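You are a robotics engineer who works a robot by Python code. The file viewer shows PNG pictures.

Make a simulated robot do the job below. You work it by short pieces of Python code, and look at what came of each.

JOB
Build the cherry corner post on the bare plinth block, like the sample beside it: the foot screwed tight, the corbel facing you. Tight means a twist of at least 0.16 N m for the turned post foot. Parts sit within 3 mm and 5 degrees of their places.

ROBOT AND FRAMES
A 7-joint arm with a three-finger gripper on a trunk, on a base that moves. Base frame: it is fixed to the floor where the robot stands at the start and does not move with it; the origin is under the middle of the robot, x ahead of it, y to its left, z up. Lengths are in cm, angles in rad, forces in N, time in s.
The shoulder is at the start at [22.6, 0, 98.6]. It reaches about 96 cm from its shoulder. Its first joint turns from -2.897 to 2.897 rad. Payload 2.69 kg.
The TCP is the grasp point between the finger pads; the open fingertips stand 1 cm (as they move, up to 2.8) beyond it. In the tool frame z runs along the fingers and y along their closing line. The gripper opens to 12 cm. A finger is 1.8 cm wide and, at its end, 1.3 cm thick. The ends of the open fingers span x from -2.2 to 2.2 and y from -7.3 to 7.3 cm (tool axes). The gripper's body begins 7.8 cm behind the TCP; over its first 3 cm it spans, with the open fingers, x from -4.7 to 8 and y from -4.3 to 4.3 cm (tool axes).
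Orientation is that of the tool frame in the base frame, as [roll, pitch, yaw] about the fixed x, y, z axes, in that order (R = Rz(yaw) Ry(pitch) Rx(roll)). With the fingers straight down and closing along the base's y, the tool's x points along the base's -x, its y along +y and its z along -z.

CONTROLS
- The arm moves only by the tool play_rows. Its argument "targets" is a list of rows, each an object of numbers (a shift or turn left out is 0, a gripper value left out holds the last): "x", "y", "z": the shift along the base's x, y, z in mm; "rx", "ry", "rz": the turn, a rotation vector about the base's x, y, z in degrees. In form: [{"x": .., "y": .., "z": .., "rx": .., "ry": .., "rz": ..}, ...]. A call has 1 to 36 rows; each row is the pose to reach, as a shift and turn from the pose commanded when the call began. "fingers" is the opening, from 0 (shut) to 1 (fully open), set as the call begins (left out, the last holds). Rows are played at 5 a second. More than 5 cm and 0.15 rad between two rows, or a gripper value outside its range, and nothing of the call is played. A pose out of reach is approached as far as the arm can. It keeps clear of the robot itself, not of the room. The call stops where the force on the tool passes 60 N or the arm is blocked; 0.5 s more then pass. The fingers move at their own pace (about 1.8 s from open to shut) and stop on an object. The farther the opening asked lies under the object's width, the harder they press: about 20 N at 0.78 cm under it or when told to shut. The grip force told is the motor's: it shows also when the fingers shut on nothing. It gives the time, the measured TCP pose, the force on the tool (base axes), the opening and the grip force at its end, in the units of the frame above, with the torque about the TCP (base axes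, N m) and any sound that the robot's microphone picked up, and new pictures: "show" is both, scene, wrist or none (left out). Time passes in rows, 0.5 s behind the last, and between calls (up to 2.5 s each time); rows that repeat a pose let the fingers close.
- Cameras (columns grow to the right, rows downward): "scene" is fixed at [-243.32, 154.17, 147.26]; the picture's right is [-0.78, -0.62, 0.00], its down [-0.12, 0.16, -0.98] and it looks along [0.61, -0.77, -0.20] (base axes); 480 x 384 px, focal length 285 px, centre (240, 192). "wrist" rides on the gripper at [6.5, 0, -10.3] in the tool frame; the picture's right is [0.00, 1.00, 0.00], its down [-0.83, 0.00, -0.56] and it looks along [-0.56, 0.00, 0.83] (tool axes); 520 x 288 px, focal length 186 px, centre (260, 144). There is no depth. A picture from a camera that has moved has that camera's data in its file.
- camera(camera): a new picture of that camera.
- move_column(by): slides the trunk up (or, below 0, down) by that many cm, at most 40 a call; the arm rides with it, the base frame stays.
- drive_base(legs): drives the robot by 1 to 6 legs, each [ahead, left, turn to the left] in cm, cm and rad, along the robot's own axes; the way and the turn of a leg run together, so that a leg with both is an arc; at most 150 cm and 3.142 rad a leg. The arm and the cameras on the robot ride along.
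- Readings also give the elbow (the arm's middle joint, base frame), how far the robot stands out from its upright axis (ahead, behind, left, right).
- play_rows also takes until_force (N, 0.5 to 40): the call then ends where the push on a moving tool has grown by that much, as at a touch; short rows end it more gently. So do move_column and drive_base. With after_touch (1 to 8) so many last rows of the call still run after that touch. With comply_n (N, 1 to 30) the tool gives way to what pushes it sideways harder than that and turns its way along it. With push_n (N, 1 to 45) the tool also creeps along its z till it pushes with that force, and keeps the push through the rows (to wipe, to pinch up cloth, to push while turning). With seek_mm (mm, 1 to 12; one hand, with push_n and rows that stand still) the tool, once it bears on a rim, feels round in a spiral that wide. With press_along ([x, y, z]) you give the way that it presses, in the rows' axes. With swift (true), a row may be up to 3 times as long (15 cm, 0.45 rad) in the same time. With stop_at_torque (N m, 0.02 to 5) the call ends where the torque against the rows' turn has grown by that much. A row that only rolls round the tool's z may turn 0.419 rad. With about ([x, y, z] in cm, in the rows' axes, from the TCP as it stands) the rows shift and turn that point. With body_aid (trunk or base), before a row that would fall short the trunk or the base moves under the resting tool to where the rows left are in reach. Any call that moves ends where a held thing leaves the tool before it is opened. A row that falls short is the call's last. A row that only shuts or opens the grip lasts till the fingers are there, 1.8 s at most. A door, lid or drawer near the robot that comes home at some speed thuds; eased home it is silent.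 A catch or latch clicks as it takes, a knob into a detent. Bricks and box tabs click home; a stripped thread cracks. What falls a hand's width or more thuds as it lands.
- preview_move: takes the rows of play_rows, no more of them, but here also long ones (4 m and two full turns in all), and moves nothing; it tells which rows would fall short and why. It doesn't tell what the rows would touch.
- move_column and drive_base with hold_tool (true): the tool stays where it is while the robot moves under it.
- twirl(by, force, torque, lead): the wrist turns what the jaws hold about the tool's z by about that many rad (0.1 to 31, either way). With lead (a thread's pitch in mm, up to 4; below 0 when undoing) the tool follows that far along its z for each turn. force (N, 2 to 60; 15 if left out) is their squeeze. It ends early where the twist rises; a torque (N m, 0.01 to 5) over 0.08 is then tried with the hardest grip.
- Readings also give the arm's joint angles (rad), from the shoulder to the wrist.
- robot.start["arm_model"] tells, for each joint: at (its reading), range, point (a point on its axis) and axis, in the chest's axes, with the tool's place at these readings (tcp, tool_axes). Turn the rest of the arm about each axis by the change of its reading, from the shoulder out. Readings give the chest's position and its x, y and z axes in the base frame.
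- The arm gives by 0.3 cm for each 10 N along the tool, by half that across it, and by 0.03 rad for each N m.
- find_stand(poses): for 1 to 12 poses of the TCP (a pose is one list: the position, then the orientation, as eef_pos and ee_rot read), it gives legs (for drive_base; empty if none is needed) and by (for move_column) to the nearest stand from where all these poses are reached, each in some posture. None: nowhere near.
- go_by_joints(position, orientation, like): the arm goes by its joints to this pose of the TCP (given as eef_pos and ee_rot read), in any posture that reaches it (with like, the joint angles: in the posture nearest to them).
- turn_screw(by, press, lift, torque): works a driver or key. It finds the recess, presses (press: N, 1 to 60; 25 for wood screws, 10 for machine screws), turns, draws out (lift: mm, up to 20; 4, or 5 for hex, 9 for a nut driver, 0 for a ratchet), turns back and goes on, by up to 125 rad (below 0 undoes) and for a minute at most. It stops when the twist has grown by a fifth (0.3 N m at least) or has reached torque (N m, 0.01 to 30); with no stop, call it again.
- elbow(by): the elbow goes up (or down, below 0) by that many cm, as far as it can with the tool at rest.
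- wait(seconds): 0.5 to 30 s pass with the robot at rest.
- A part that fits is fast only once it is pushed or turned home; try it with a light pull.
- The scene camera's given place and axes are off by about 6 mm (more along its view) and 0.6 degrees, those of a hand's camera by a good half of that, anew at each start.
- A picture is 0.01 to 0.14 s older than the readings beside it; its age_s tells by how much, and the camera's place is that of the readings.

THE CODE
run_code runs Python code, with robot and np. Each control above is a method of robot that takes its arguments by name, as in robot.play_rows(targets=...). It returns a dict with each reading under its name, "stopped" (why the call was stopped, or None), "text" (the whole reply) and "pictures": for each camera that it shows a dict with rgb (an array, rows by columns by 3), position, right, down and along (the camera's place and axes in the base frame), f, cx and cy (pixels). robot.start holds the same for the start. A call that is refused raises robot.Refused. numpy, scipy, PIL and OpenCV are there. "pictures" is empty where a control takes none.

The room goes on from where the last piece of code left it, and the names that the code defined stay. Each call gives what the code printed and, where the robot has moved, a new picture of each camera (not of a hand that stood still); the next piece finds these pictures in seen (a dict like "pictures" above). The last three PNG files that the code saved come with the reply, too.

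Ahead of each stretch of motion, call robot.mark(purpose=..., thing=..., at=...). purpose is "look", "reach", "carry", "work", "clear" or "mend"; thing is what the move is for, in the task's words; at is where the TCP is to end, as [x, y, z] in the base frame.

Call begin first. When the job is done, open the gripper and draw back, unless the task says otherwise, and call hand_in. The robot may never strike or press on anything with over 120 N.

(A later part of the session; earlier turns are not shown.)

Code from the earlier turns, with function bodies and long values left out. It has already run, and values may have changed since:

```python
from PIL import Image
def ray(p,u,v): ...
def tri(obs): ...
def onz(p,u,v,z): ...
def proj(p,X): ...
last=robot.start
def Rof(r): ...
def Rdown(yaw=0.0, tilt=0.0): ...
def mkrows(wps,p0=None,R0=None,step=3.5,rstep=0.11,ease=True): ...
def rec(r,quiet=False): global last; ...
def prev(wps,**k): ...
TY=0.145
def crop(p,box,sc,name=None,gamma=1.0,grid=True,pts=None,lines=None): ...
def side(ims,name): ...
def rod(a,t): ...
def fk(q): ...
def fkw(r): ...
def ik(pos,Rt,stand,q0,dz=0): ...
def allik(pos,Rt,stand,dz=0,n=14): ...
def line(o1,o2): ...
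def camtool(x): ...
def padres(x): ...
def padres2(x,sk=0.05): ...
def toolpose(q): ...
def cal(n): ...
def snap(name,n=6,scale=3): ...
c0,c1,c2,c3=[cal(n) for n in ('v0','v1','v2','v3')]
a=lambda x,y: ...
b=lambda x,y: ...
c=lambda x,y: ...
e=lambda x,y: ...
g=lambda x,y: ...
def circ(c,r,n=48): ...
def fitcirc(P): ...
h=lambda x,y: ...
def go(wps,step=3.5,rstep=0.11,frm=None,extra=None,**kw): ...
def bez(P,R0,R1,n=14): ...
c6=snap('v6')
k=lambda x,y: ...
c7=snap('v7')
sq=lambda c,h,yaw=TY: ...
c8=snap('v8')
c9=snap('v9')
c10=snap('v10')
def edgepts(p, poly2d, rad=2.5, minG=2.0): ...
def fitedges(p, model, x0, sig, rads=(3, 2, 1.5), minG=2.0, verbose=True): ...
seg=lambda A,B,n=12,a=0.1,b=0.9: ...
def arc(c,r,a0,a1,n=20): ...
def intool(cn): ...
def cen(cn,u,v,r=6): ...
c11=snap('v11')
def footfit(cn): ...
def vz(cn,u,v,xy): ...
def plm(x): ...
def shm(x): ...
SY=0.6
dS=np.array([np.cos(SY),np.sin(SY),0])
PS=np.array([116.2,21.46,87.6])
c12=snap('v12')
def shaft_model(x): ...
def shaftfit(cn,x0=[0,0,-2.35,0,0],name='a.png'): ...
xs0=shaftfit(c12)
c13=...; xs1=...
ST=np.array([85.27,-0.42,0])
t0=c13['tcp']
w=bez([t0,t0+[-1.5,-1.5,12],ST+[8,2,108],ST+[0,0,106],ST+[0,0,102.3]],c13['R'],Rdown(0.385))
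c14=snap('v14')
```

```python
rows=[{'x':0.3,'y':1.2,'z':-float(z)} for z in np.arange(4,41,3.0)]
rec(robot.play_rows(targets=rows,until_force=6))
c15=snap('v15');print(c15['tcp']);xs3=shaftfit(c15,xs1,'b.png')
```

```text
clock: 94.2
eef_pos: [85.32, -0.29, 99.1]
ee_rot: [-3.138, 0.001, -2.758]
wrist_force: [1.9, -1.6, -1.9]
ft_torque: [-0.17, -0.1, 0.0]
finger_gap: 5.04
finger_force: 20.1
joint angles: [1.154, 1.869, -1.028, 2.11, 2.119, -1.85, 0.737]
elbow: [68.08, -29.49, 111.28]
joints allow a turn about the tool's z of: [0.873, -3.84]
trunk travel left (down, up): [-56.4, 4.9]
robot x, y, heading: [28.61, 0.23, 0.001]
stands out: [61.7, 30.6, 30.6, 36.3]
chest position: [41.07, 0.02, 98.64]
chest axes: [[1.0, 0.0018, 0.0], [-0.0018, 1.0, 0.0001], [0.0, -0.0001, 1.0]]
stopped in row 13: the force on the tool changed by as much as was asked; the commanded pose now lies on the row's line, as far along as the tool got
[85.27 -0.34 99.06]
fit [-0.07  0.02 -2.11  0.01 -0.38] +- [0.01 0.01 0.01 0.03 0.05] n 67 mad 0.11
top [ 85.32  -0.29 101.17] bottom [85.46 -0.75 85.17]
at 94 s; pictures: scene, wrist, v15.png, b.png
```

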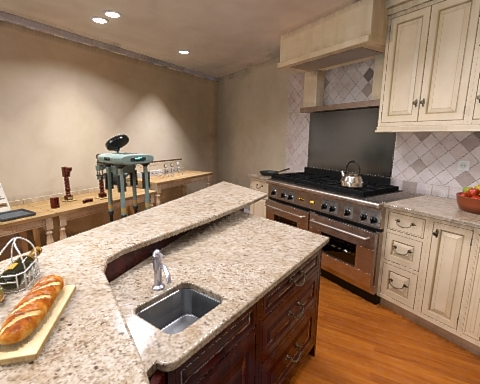

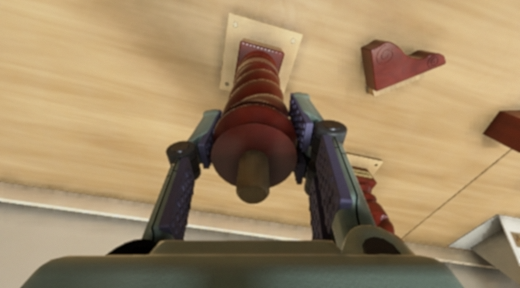

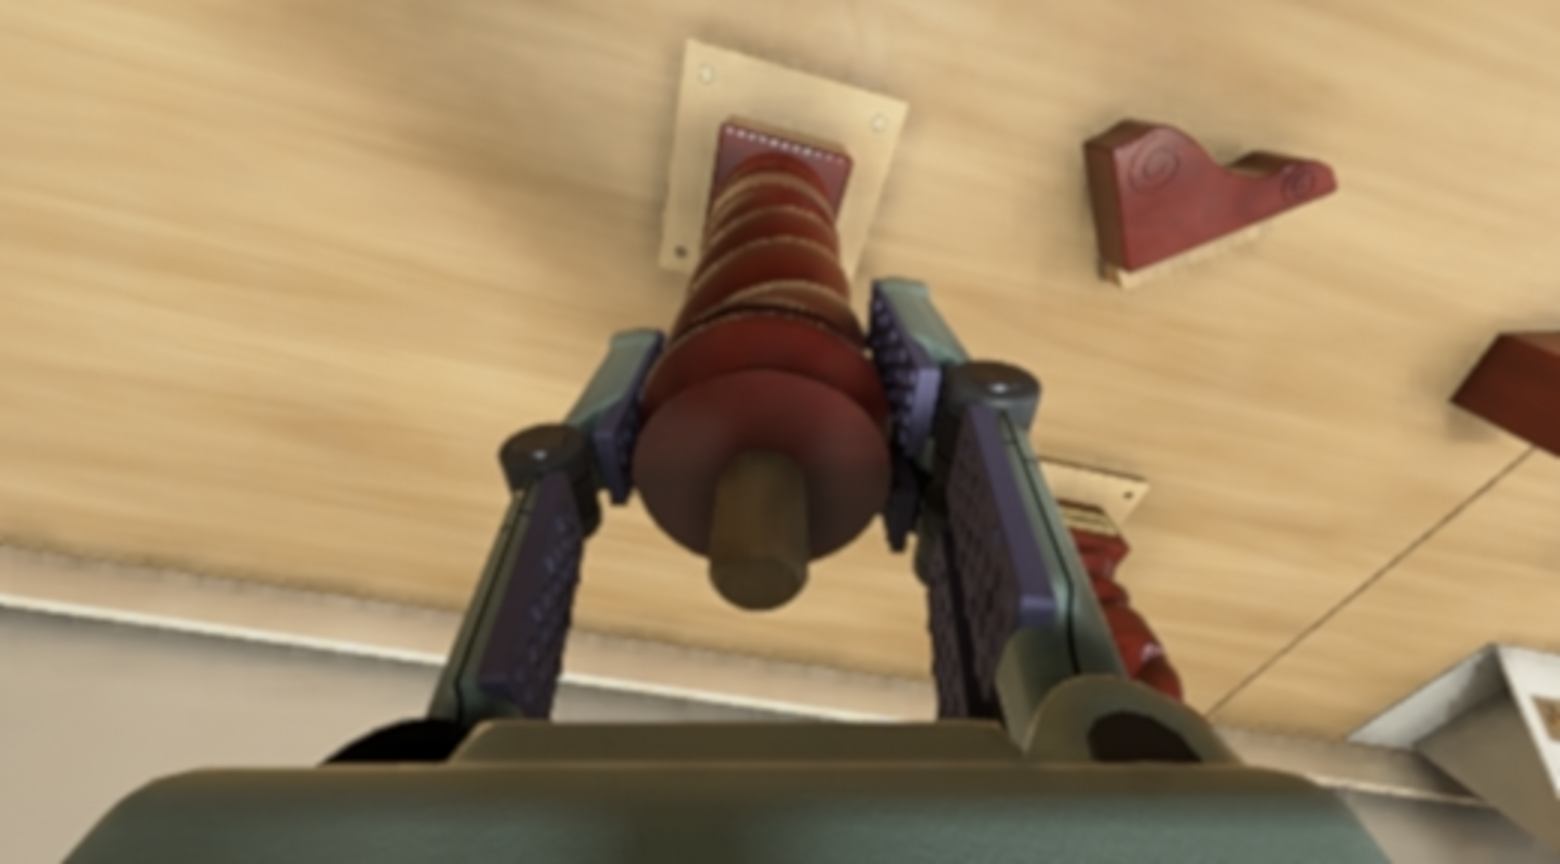

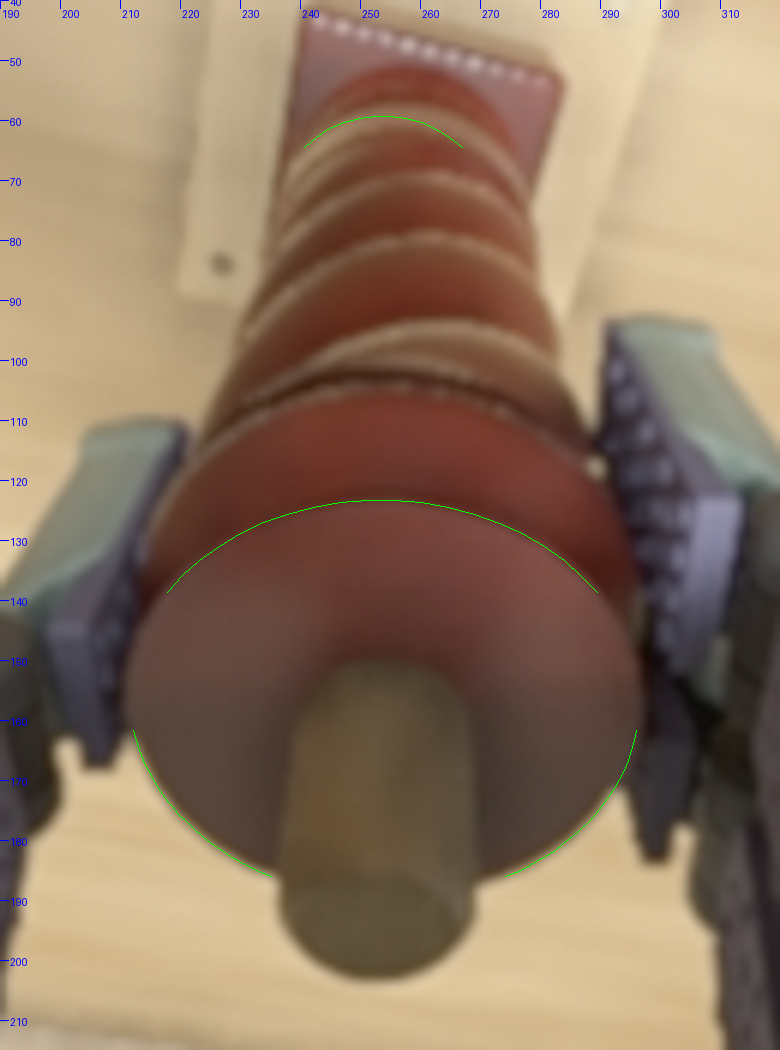

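```python
robot.mark(purpose='work',thing='twisted post shaft',at=[85.27,-0.42,98.75])
rec(robot.play_rows(targets=[{'x':0.5,'y':-0.6}]*8,push_n=22))
c16=snap('v16');print(c16['tcp']);xs4=shaftfit(c16,xs1,'b.png')
```

```text
clock: 96.1
eef_pos: [85.4, -0.28, 98.73]
ee_rot: [-3.136, 0.003, -2.758]
wrist_force: [-1.0, -2.8, 17.6]
mean force: [-0.78, -2.59, 17.03]
ft_torque: [-0.09, 0.08, 0.02]
finger_gap: 4.97
finger_force: 19.5
joint angles: [1.152, 1.861, -1.035, 2.119, 2.11, -1.847, 0.738]
elbow: [67.85, -29.75, 110.73]
joints allow a turn about the tool's z of: [1.047, -3.84]
trunk travel left (down, up): [-56.4, 4.9]
robot x, y, heading: [28.61, 0.23, 0.001]
stands out: [61.6, 30.6, 30.6, 36.3]
chest position: [41.03, 0.02, 98.64]
chest axes: [[1.0, 0.0017, 0.0012], [-0.0017, 1.0, 0.0002], [-0.0012, -0.0002, 1.0]]
[85.29 -0.35 98.69]
fit [ 0.06  0.03 -2.46  0.1  -0.32] +- [0.01 0.01 0.01 0.03 0.05] n 69 mad 0.12
top [ 85.21  -0.33 101.15] bottom [85.4  -0.74 85.15]
at 96 s; pictures: scene, wrist, v16.png, b.png
```

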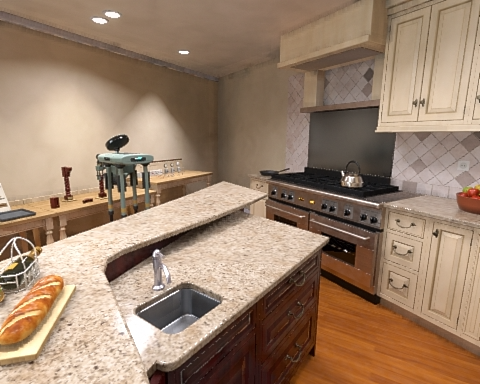

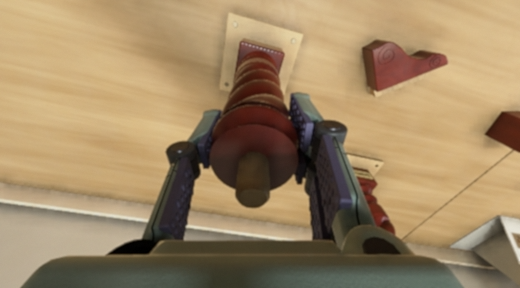

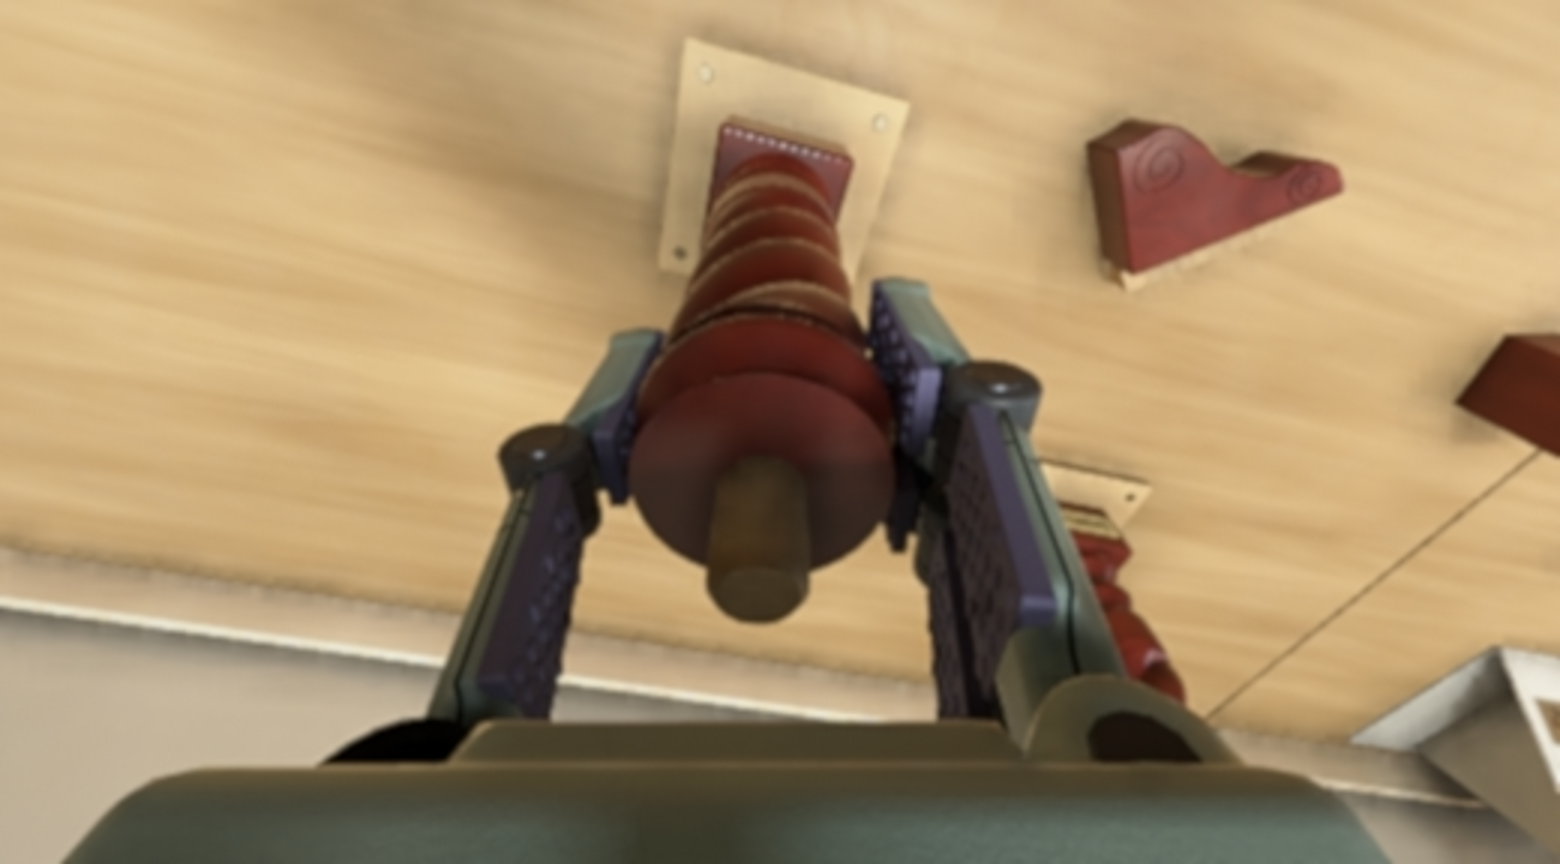

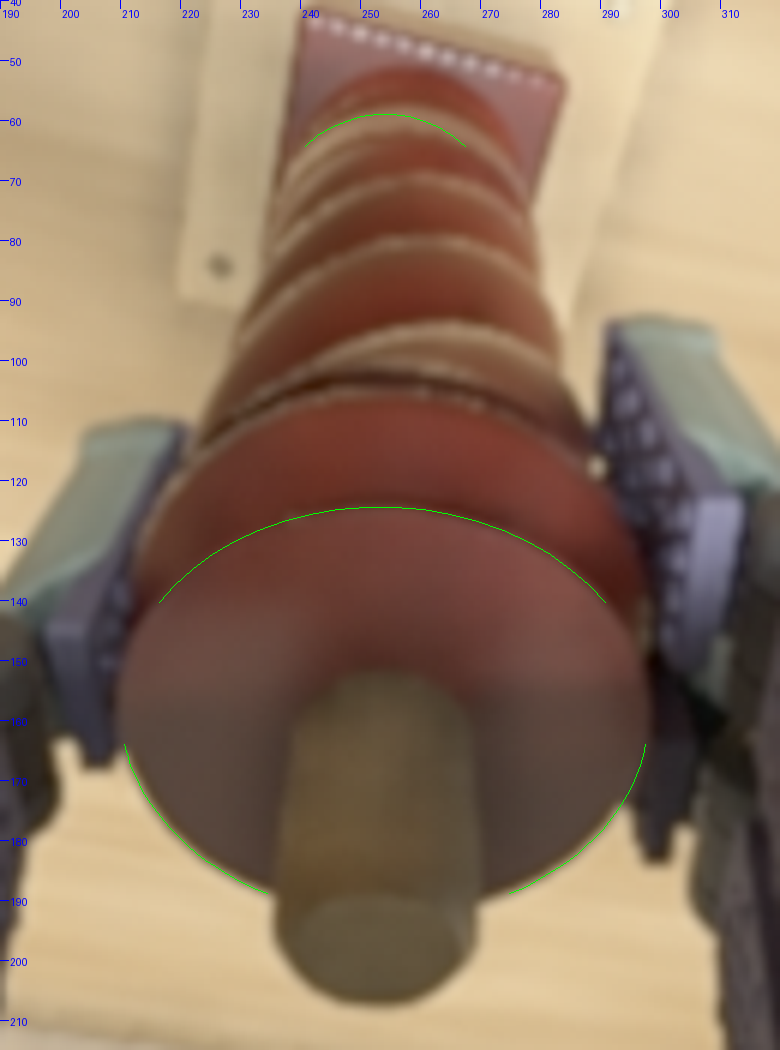

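```python
SA=np.array([101.0,30.05,0])
views={'v0':c0,'v1':c1,'v2':c2,'v6':c6,'v7':c7,'v8':c8,'v9':c9,'v10':c10,'v11':c11,'v12':c12,'v13':c13,'v14':c14,'v15':c15,'v16':c16}
vis={'v0':[4,5,7,3],'v1':[0,1,2,4,5,7],'v2':[4,5,7],'v6':[1,4,5],'v7':[0,3,7],'v8':[0,3,7],'v9':[1,2],'v10':[1,2],'v11':[4,7,0,1],'v12':[7,6],'v13':[7,6],'v14':[3,5,0,1],'v15':[3,5,0,1],'v16':[3,5,0,1]}
def screws(st,sa,z=75.26,h=4.67,yaw=TY): return np.r_[sq([st[0],st[1],z],h,yaw)[:4],sq([sa[0],sa[1],z],h,yaw)[:4]]
S8=screws(ST,SA);tiles=[];OBS=[]
for n,ids in vis.items():
    for i in ids:
        uv=proj(views[n],S8[i]);dep=(S8[i]-views[n]['position'])@views[n]['along'];r=int(np.ceil(0.42*186/dep))+2
        q=cen(views[n],*uv,r=r);q=cen(views[n],*q,r=r);OBS.append((n,i,q));print(n,i,(q-uv).round(2),end=' | ')
        u,v=int(q[0]),int(q[1]);tiles.append(crop(views[n],(u-8,v-8,u+8,v+8),8,None,1,False,pts=[q]))
    print()
o=Image.new('RGB',(128*10,128*5))
for i,t in enumerate(tiles):o.paste(t,(i%10*128,i//10*128))
o.save('a.png')
crop(c12,(360,0,520,70),9,'b.png',0.6,lines=[proj(c12,circ(SA+[0,0,85.2],2.48)),proj(c12,sq(SA+[0,0,80.0],3.22))]);
```

```text
v0 4 [0.05 0.58] | v0 5 [-1.4  -4.15] | v0 7 [-3.33 -3.77] | v0 3 [-5.03 -3.21] | 
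v1 0 [-0.12  0.14] | v1 1 [0.06 0.16] | v1 2 [0.37 0.3 ] | v1 4 [ 0.68 -2.64] | v1 5 [ 0.12 -3.28] | v1 7 [-0.71 -1.39] | 
v2 4 [-0.05  0.24] | v2 5 [0.27 0.3 ] | v2 7 [-0.1   0.06] | 
v6 1 [-2.35  2.57] | v6 4 [-0.15 -0.46] | v6 5 [0.72 0.35] | 
v7 0 [ 0.01 -0.51] | v7 3 [ 0.3  -0.19] | v7 7 [ 0.38 -5.29] | 
v8 0 [ 0.08 -0.77] | v8 3 [ 0.23 -0.89] | v8 7 [ 0.33 -5.64] | 
v9 1 [-0.75  0.2 ] | v9 2 [-0.72  0.07] | 
v10 1 [ 0.   -1.08] | v10 2 [-0.18 -1.04] | 
v11 4 [-1.59 -1.05] | v11 7 [-1.11 -0.92] | v11 0 [ 0.21 -0.4 ] | v11 1 [-0.67  0.12] | 
v12 7 [0.11 0.88] | v12 6 [-0.99  0.45] | 
v13 7 [-0.41  0.54] | v13 6 [-1.23  0.09] | 
v14 3 [6.43 3.34] | v14 5 [ 1.11 -0.06] | v14 0 [-0.28  0.51] | v14 1 [-1.87  2.46] | 
v15 3 [4.88 4.33] | v15 5 [1.67 1.11] | v15 0 [-0.37  0.28] | v15 1 [-1.75  2.44] | 
v16 3 [1.46 1.36] | v16 5 [1.3  1.07] | v16 0 [-0.04  0.46] | v16 1 [-3.    1.91] |
at 96 s; pictures: a.png, b.png
```

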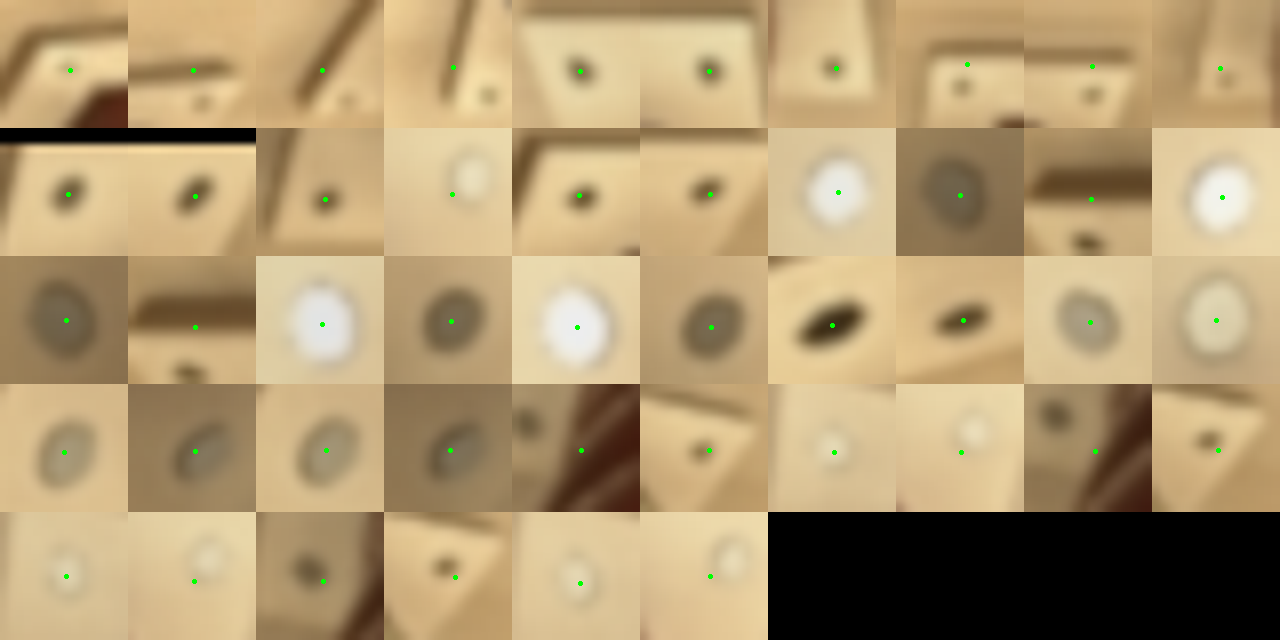

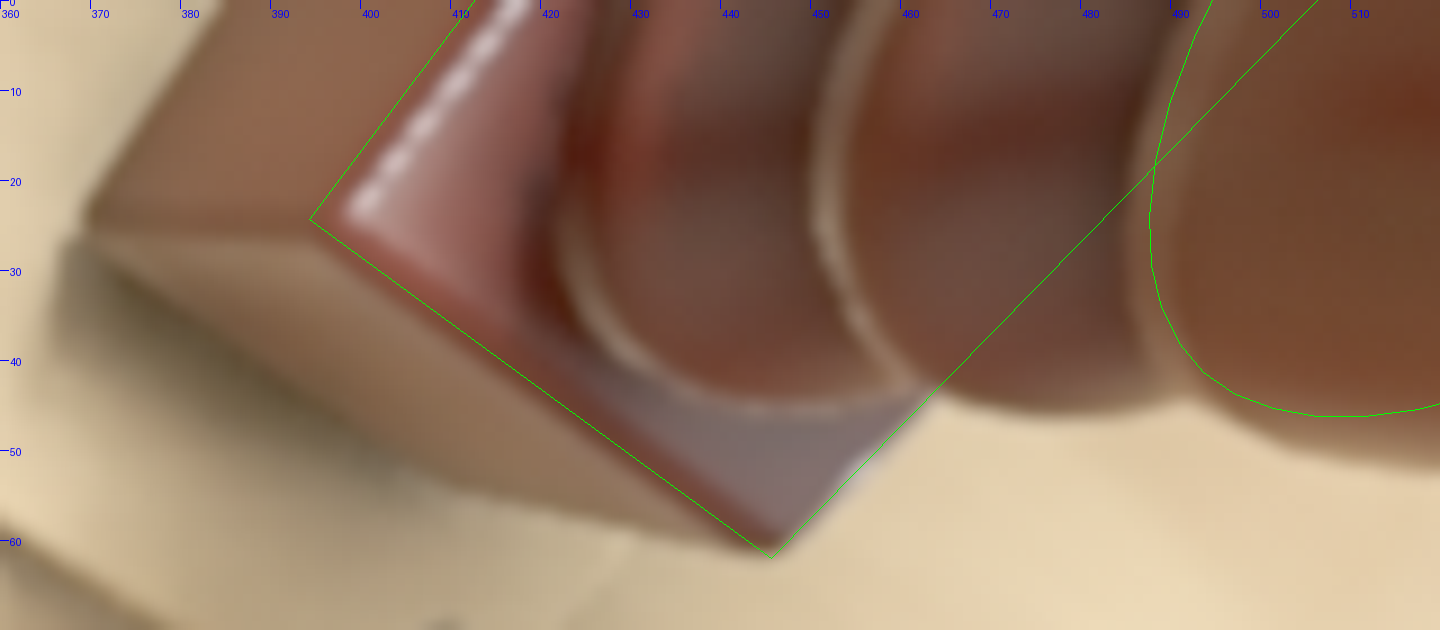

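```python
def rim(x): return [(0,arc([x[2],x[3],x[0]],x[1],-0.9,0.7)),(1,arc([x[2],x[3],x[0]],x[1],2.9,5.3))]
x=fitedges([c12,c6],rim,[85.3,2.66,101.0,30.05],[1,1,.05,.05])
def box(c,h,z0,z1,yaw=TY):
    A=sq([c[0],c[1],z0],h,yaw);B=sq([c[0],c[1],z1],h,yaw);return [A,B]+[np.array([A[i],B[i]]) for i in range(4)]
print('top back corner',vz(c2,1298/3,744/3,sq(SA,2.8)[3]),'bottom front corner',vz(c1,225+623/7,105+715/7,sq(SA,2.8)[0]),vz(c1,225+584/7,105+765/7,sq(SA,2.8)[3]))
print('block',tri([e(92,376),(c14,1410/3,380/3),(c15,1450/3,400/3)]),tri([e(184,180),(c14,1455/3,317/3),(c15,1499/3,333/3)]))
def blk(x):
    A=sq([x[0],x[1],x[4]],x[3],x[2]);B=sq([x[0],x[1],x[5]],x[3],x[2])
    return [(0,seg(A[3],A[0])),(0,seg(A[0],A[1])),(0,seg(A[1],B[1])),(0,seg(B[1],B[2])),(0,seg(B[2],B[3])),(0,seg(B[3],A[3])),(0,seg(B[3],B[0])),(1,seg(A[3],A[0])),(1,seg(A[3],B[3],b=0.6)),(1,seg(A[0],A[1],b=0.7)),(2,seg(A[3],A[0])),(2,seg(A[3],B[3],b=0.4))]
BL=fitedges([c1,c14,c15],blk,[76.6,52.4,0.385,2.8,74.2,84.5],[2]*6,rads=(5,3,2,1.5))
Hb=BL[5]-BL[4]
side([crop(c1,(295,185,355,255),12,None,0.6,lines=[proj(c1,L) for L in box(SA,BL[3],101.25,101.25+Hb)]),crop(c2,(380,90,520,260),5,None,0.6,lines=[proj(c2,L) for L in box(SA,BL[3],101.25,101.25+Hb)])],'a.png')
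crop(c1,(405,40,500,115),10,'c.png',0.6,lines=[proj(c1,L) for L in box(BL,BL[3],BL[4],BL[5],BL[2])]);
```

```text
fit [ 85.44   2.7  101.05  29.91] +- [0.09 0.06 0.03 0.07] n 30 mad 0.5
top back corner [103.98  27.86 112.12] bottom front corner [ 98.51  27.16 101.27] [104.09  27.9  101.29]
block (array([80.1 , 50.49, 74.23]), array([0.08, 0.04, 0.05])) (array([75.31, 48.47, 74.2 ]), array([0.11, 0.06, 0.14]))
fit [76.67 52.03  0.41  2.7  74.12 84.91] +- [0.01 0.04 0.01 0.01 0.04 0.04] n 143 mad 0.1
at 96 s; pictures: a.png, c.png
```

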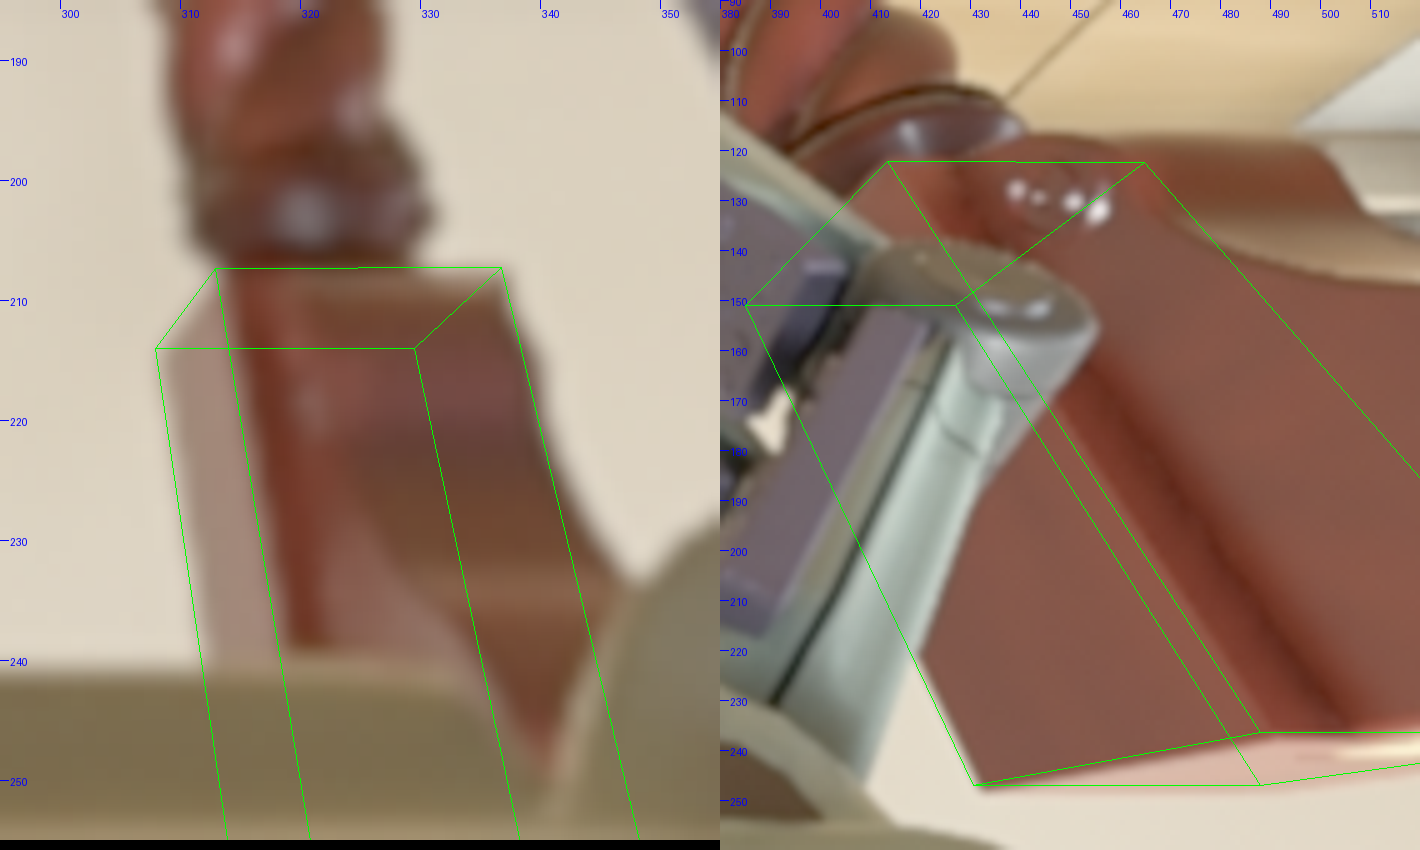

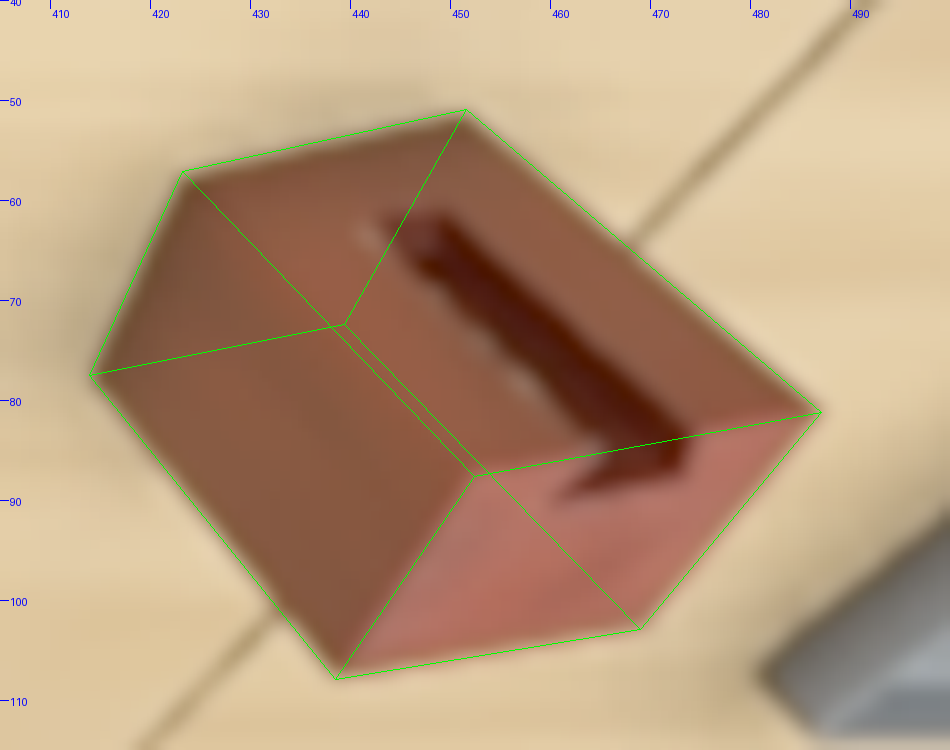

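```python
rec(robot.play_rows(targets=[{'z':3},{'z':6},{'z':8},{'z':8},{'z':8}]))
c17=snap('v17');print(c17['tcp']);xs5=shaftfit(c17,xs4,None)
```

```text
clock: 97.1
eef_pos: [85.41, -0.3, 98.77]
ee_rot: [-3.139, 0.0, -2.756]
wrist_force: [0.7, -0.6, -1.6]
mean force: [0.45, -0.29, -2.01]
ft_torque: [-0.05, -0.01, -0.01]
finger_gap: 4.97
finger_force: 19.5
joint angles: [1.152, 1.861, -1.031, 2.115, 2.114, -1.85, 0.738]
elbow: [67.85, -29.75, 110.73]
joints allow a turn about the tool's z of: [0.873, -3.84]
trunk travel left (down, up): [-56.4, 4.9]
robot x, y, heading: [28.61, 0.23, 0.001]
stands out: [61.7, 30.6, 30.6, 36.3]
chest position: [41.22, 0.14, 98.81]
chest axes: [[1.0, 0.0018, -0.0001], [-0.0018, 1.0, 0.0], [0.0001, 0.0, 1.0]]
[85.39 -0.32 98.78]
fit [ 0.08  0.03 -2.48  0.24  0.03] +- [0.01 0.01 0.01 0.02 0.04] n 70 mad 0.14
top [ 85.3   -0.32 101.26] bottom [85.18 -0.43 85.26]
at 97 s; pictures: scene, wrist, v17.png
```

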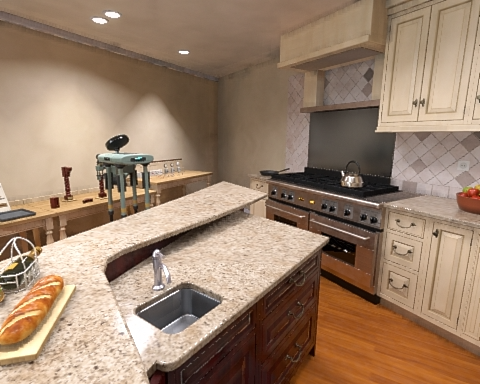

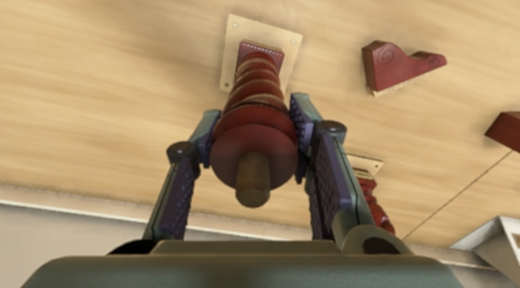

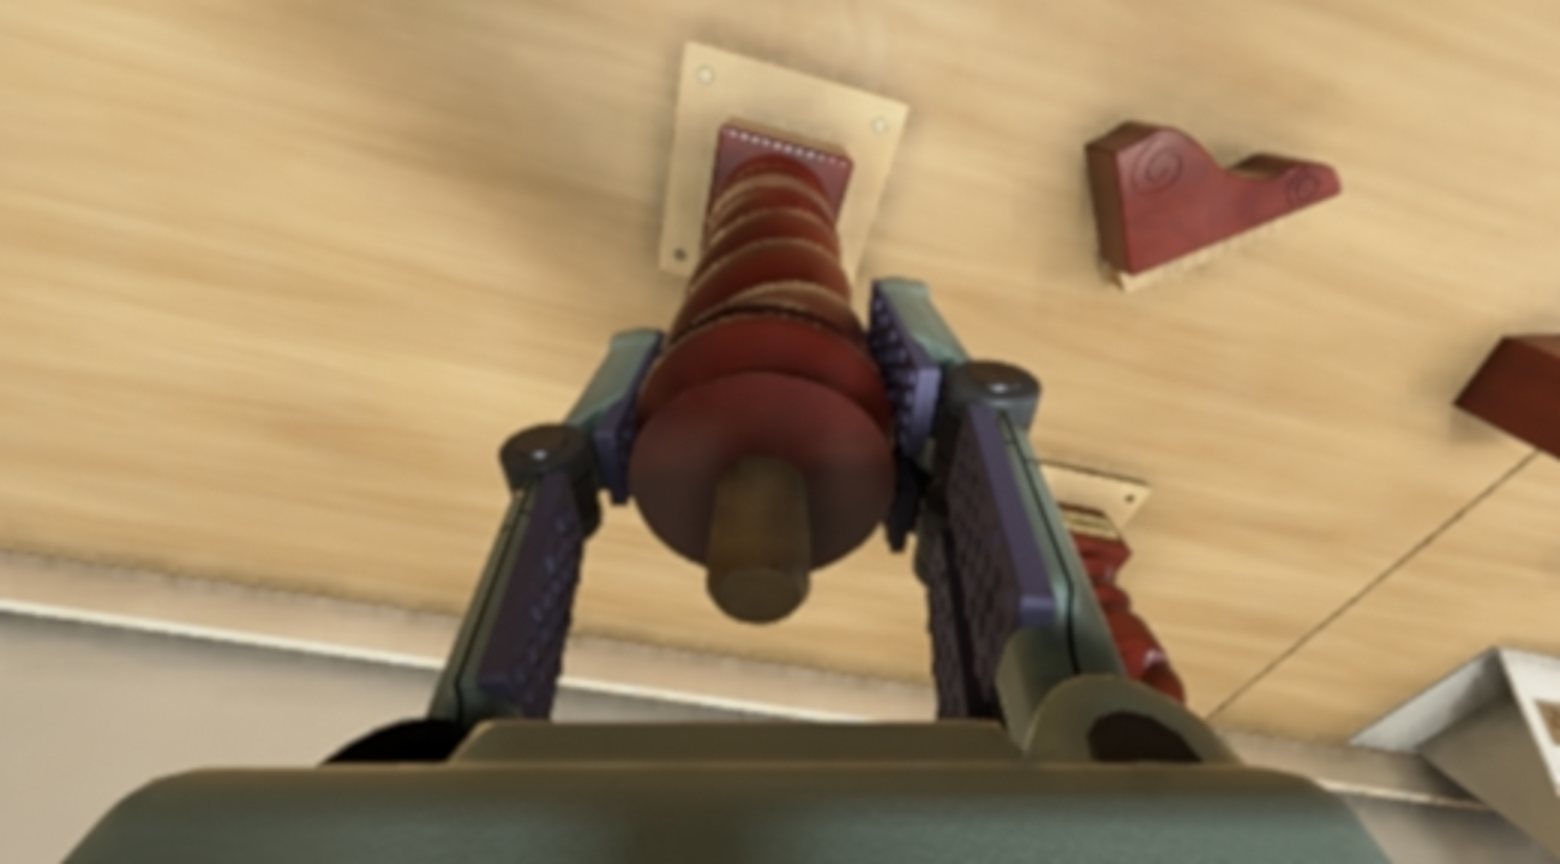

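```python
rec(robot.play_rows(targets=[{'z':1.5}]*3))
c18=snap('v18');print(c18['tcp']);xs6=shaftfit(c18,xs4,None)
```

```text
clock: 98.0
eef_pos: [85.23, -0.35, 98.96]
ee_rot: [-3.138, -0.001, -2.758]
wrist_force: [1.9, -0.3, -1.5]
mean force: [0.17, -0.68, -2.24]
ft_torque: [-0.13, -0.05, -0.02]
finger_gap: 4.97
finger_force: 20.0
joint angles: [1.152, 1.862, -1.03, 2.114, 2.115, -1.852, 0.738]
elbow: [67.89, -29.4, 110.8]
joints allow a turn about the tool's z of: [0.873, -3.84]
trunk travel left (down, up): [-56.4, 4.9]
robot x, y, heading: [28.61, 0.23, 0.001]
stands out: [61.7, 30.6, 30.6, 36.3]
chest position: [41.21, 0.14, 98.83]
chest axes: [[1.0, 0.0017, -0.0001], [-0.0017, 1.0, 0.0], [0.0001, 0.0, 1.0]]
[85.28 -0.39 98.95]
fit [ 0.08  0.03 -2.48  0.24  0.02] +- [0.01 0.01 0.01 0.01 0.04] n 70 mad 0.13
top [ 85.18  -0.38 101.44] bottom [85.07 -0.53 85.44]
at 98 s; pictures: scene, wrist, v18.png
```

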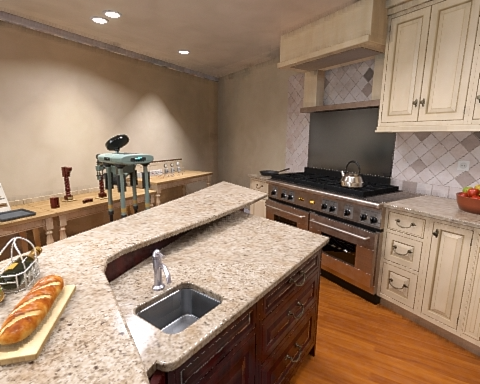

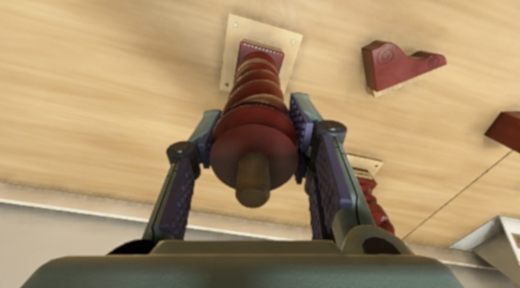

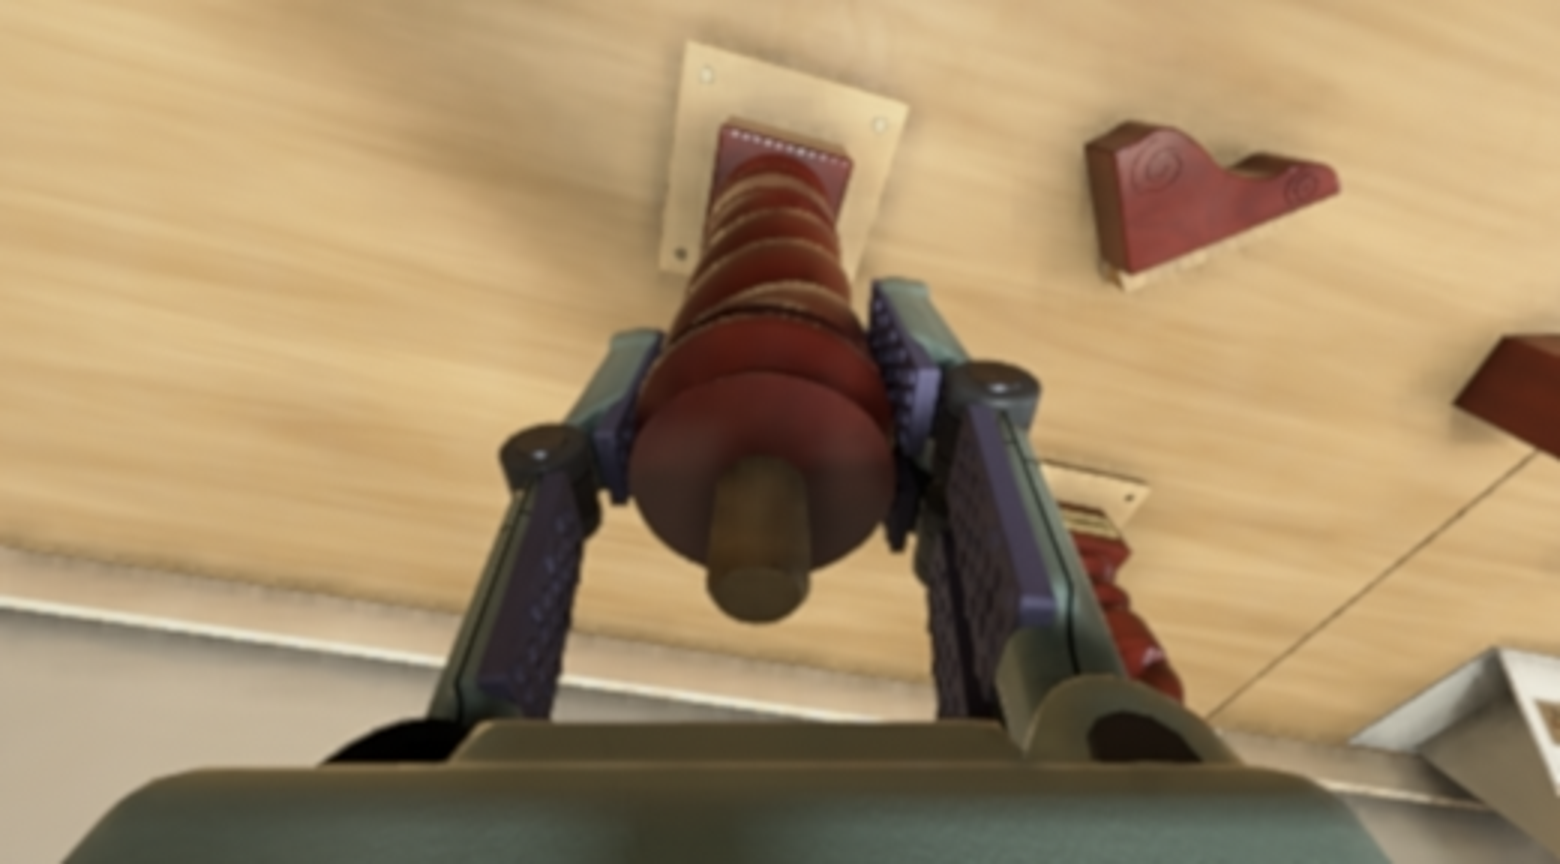

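```python
rec(robot.play_rows(targets=[{}]*6,push_n=16))
c19=snap('v19');print(c19['tcp']);xs7=shaftfit(c19,xs4,None)
stand=(28.61,0.1,0.0)
for tilt in (0,0.4,0.7):
  for n,(P,R) in {'pick':([76.67,52.03,82.5],Rdown(0.41,tilt)),'mid':([78,22,105],Rdown(0.28,tilt)),'hi':([85.27,-.42,113.5],Rdown(TY,tilt)),'lo':([85.27,-.42,109.6],Rdown(TY,tilt))}.items():
    print(tilt,n,ik(P,R,stand,last['joint angles'],0))
```

```text
clock: 99.4
eef_pos: [85.34, -0.38, 98.57]
ee_rot: [3.141, 0.0, -2.758]
wrist_force: [-0.8, -1.7, 11.7]
mean force: [-0.23, -1.85, 11.74]
ft_torque: [-0.03, -0.01, 0.03]
finger_gap: 4.97
finger_force: 19.1
joint angles: [1.152, 1.855, -1.033, 2.117, 2.112, -1.85, 0.738]
elbow: [68.07, -29.84, 110.69]
joints allow a turn about the tool's z of: [1.047, -3.84]
trunk travel left (down, up): [-56.4, 4.9]
robot x, y, heading: [28.61, 0.23, 0.001]
stands out: [61.7, 30.6, 30.6, 36.4]
chest position: [41.18, 0.04, 98.71]
chest axes: [[1.0, 0.0017, 0.0008], [-0.0017, 1.0, 0.0001], [-0.0008, -0.0001, 1.0]]
[85.29 -0.37 98.62]
fit [ 0.09  0.04 -2.5   0.22 -0.01] +- [0.01 0.01 0.01 0.02 0.04] n 70 mad 0.11
top [ 85.19  -0.37 101.12] bottom [85.09 -0.47 85.12]
0 pick (np.True_, array([-0.38,  1.72, -1.55,  1.46,  1.72, -1.61,  1.43]), np.float64(0.397738372519457), array([ 82.93,  16.46, 104.13]))
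0 mid (np.True_, array([ 0.47,  2.01, -0.98,  1.97,  2.23, -1.88,  1.46]), np.float64(0.12626035692101367), array([ 80.89, -11.61, 115.5 ]))
0 hi (np.True_, array([ 1.14,  2.13, -0.89,  1.76,  2.33, -2.01,  0.84]), np.float64(0.0), array([ 65.76, -25.41, 119.63]))
0 lo (np.True_, array([ 1.16,  2.07, -0.92,  1.86,  2.29, -1.95,  0.88]), np.float64(0.057679536750309346), array([ 65.95, -26.8 , 117.67]))
0.4 pick (np.True_, array([-0.35,  1.73, -1.56,  1.75,  1.33, -1.6 ,  1.69]), np.float64(0.40541700829381977), array([ 83.38,  15.52, 104.22]))
0.4 mid (np.True_, array([ 0.53,  2.02, -0.85,  2.21,  1.97, -1.81,  1.57]), np.float64(0.14665995958234923), array([ 79.62, -13.54, 116.21]))
0.4 hi (np.True_, array([ 1.29,  2.02, -0.68,  2.02,  2.11, -1.8 ,  0.9 ]), np.float64(0.14480999732310318), array([ 61.91, -29.32, 116.64]))
0.4 lo (np.True_, array([ 1.31,  1.96, -0.72,  2.12,  2.07, -1.75,  0.93]), np.float64(0.20297215491485732), array([ 61.77, -30.47, 114.71]))
0.7 pick (np.True_, array([-0.37,  1.74, -1.64,  1.91,  1.04, -1.65,  1.87]), np.float64(0.35314334040386197), array([ 82.96,  16.26, 104.54]))
0.7 mid (np.True_, array([ 0.56,  2.03, -0.79,  2.4 ,  1.75, -1.79,  1.69]), np.float64(0.13252316566293887), array([ 78.88, -14.3 , 116.79]))
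0.7 hi (np.True_, array([ 1.39,  1.92, -0.56,  2.22,  1.93, -1.64,  0.95]), np.float64(0.24624942723353782), array([ 58.82, -31.88, 113.6 ]))
0.7 lo (np.True_, array([ 1.41,  1.86, -0.61,  2.33,  1.89, -1.59,  0.99]), np.float64(0.2347436235049254), array([ 58.48, -32.83, 111.6 ]))
at 99 s; pictures: scene, wrist, v19.png
```

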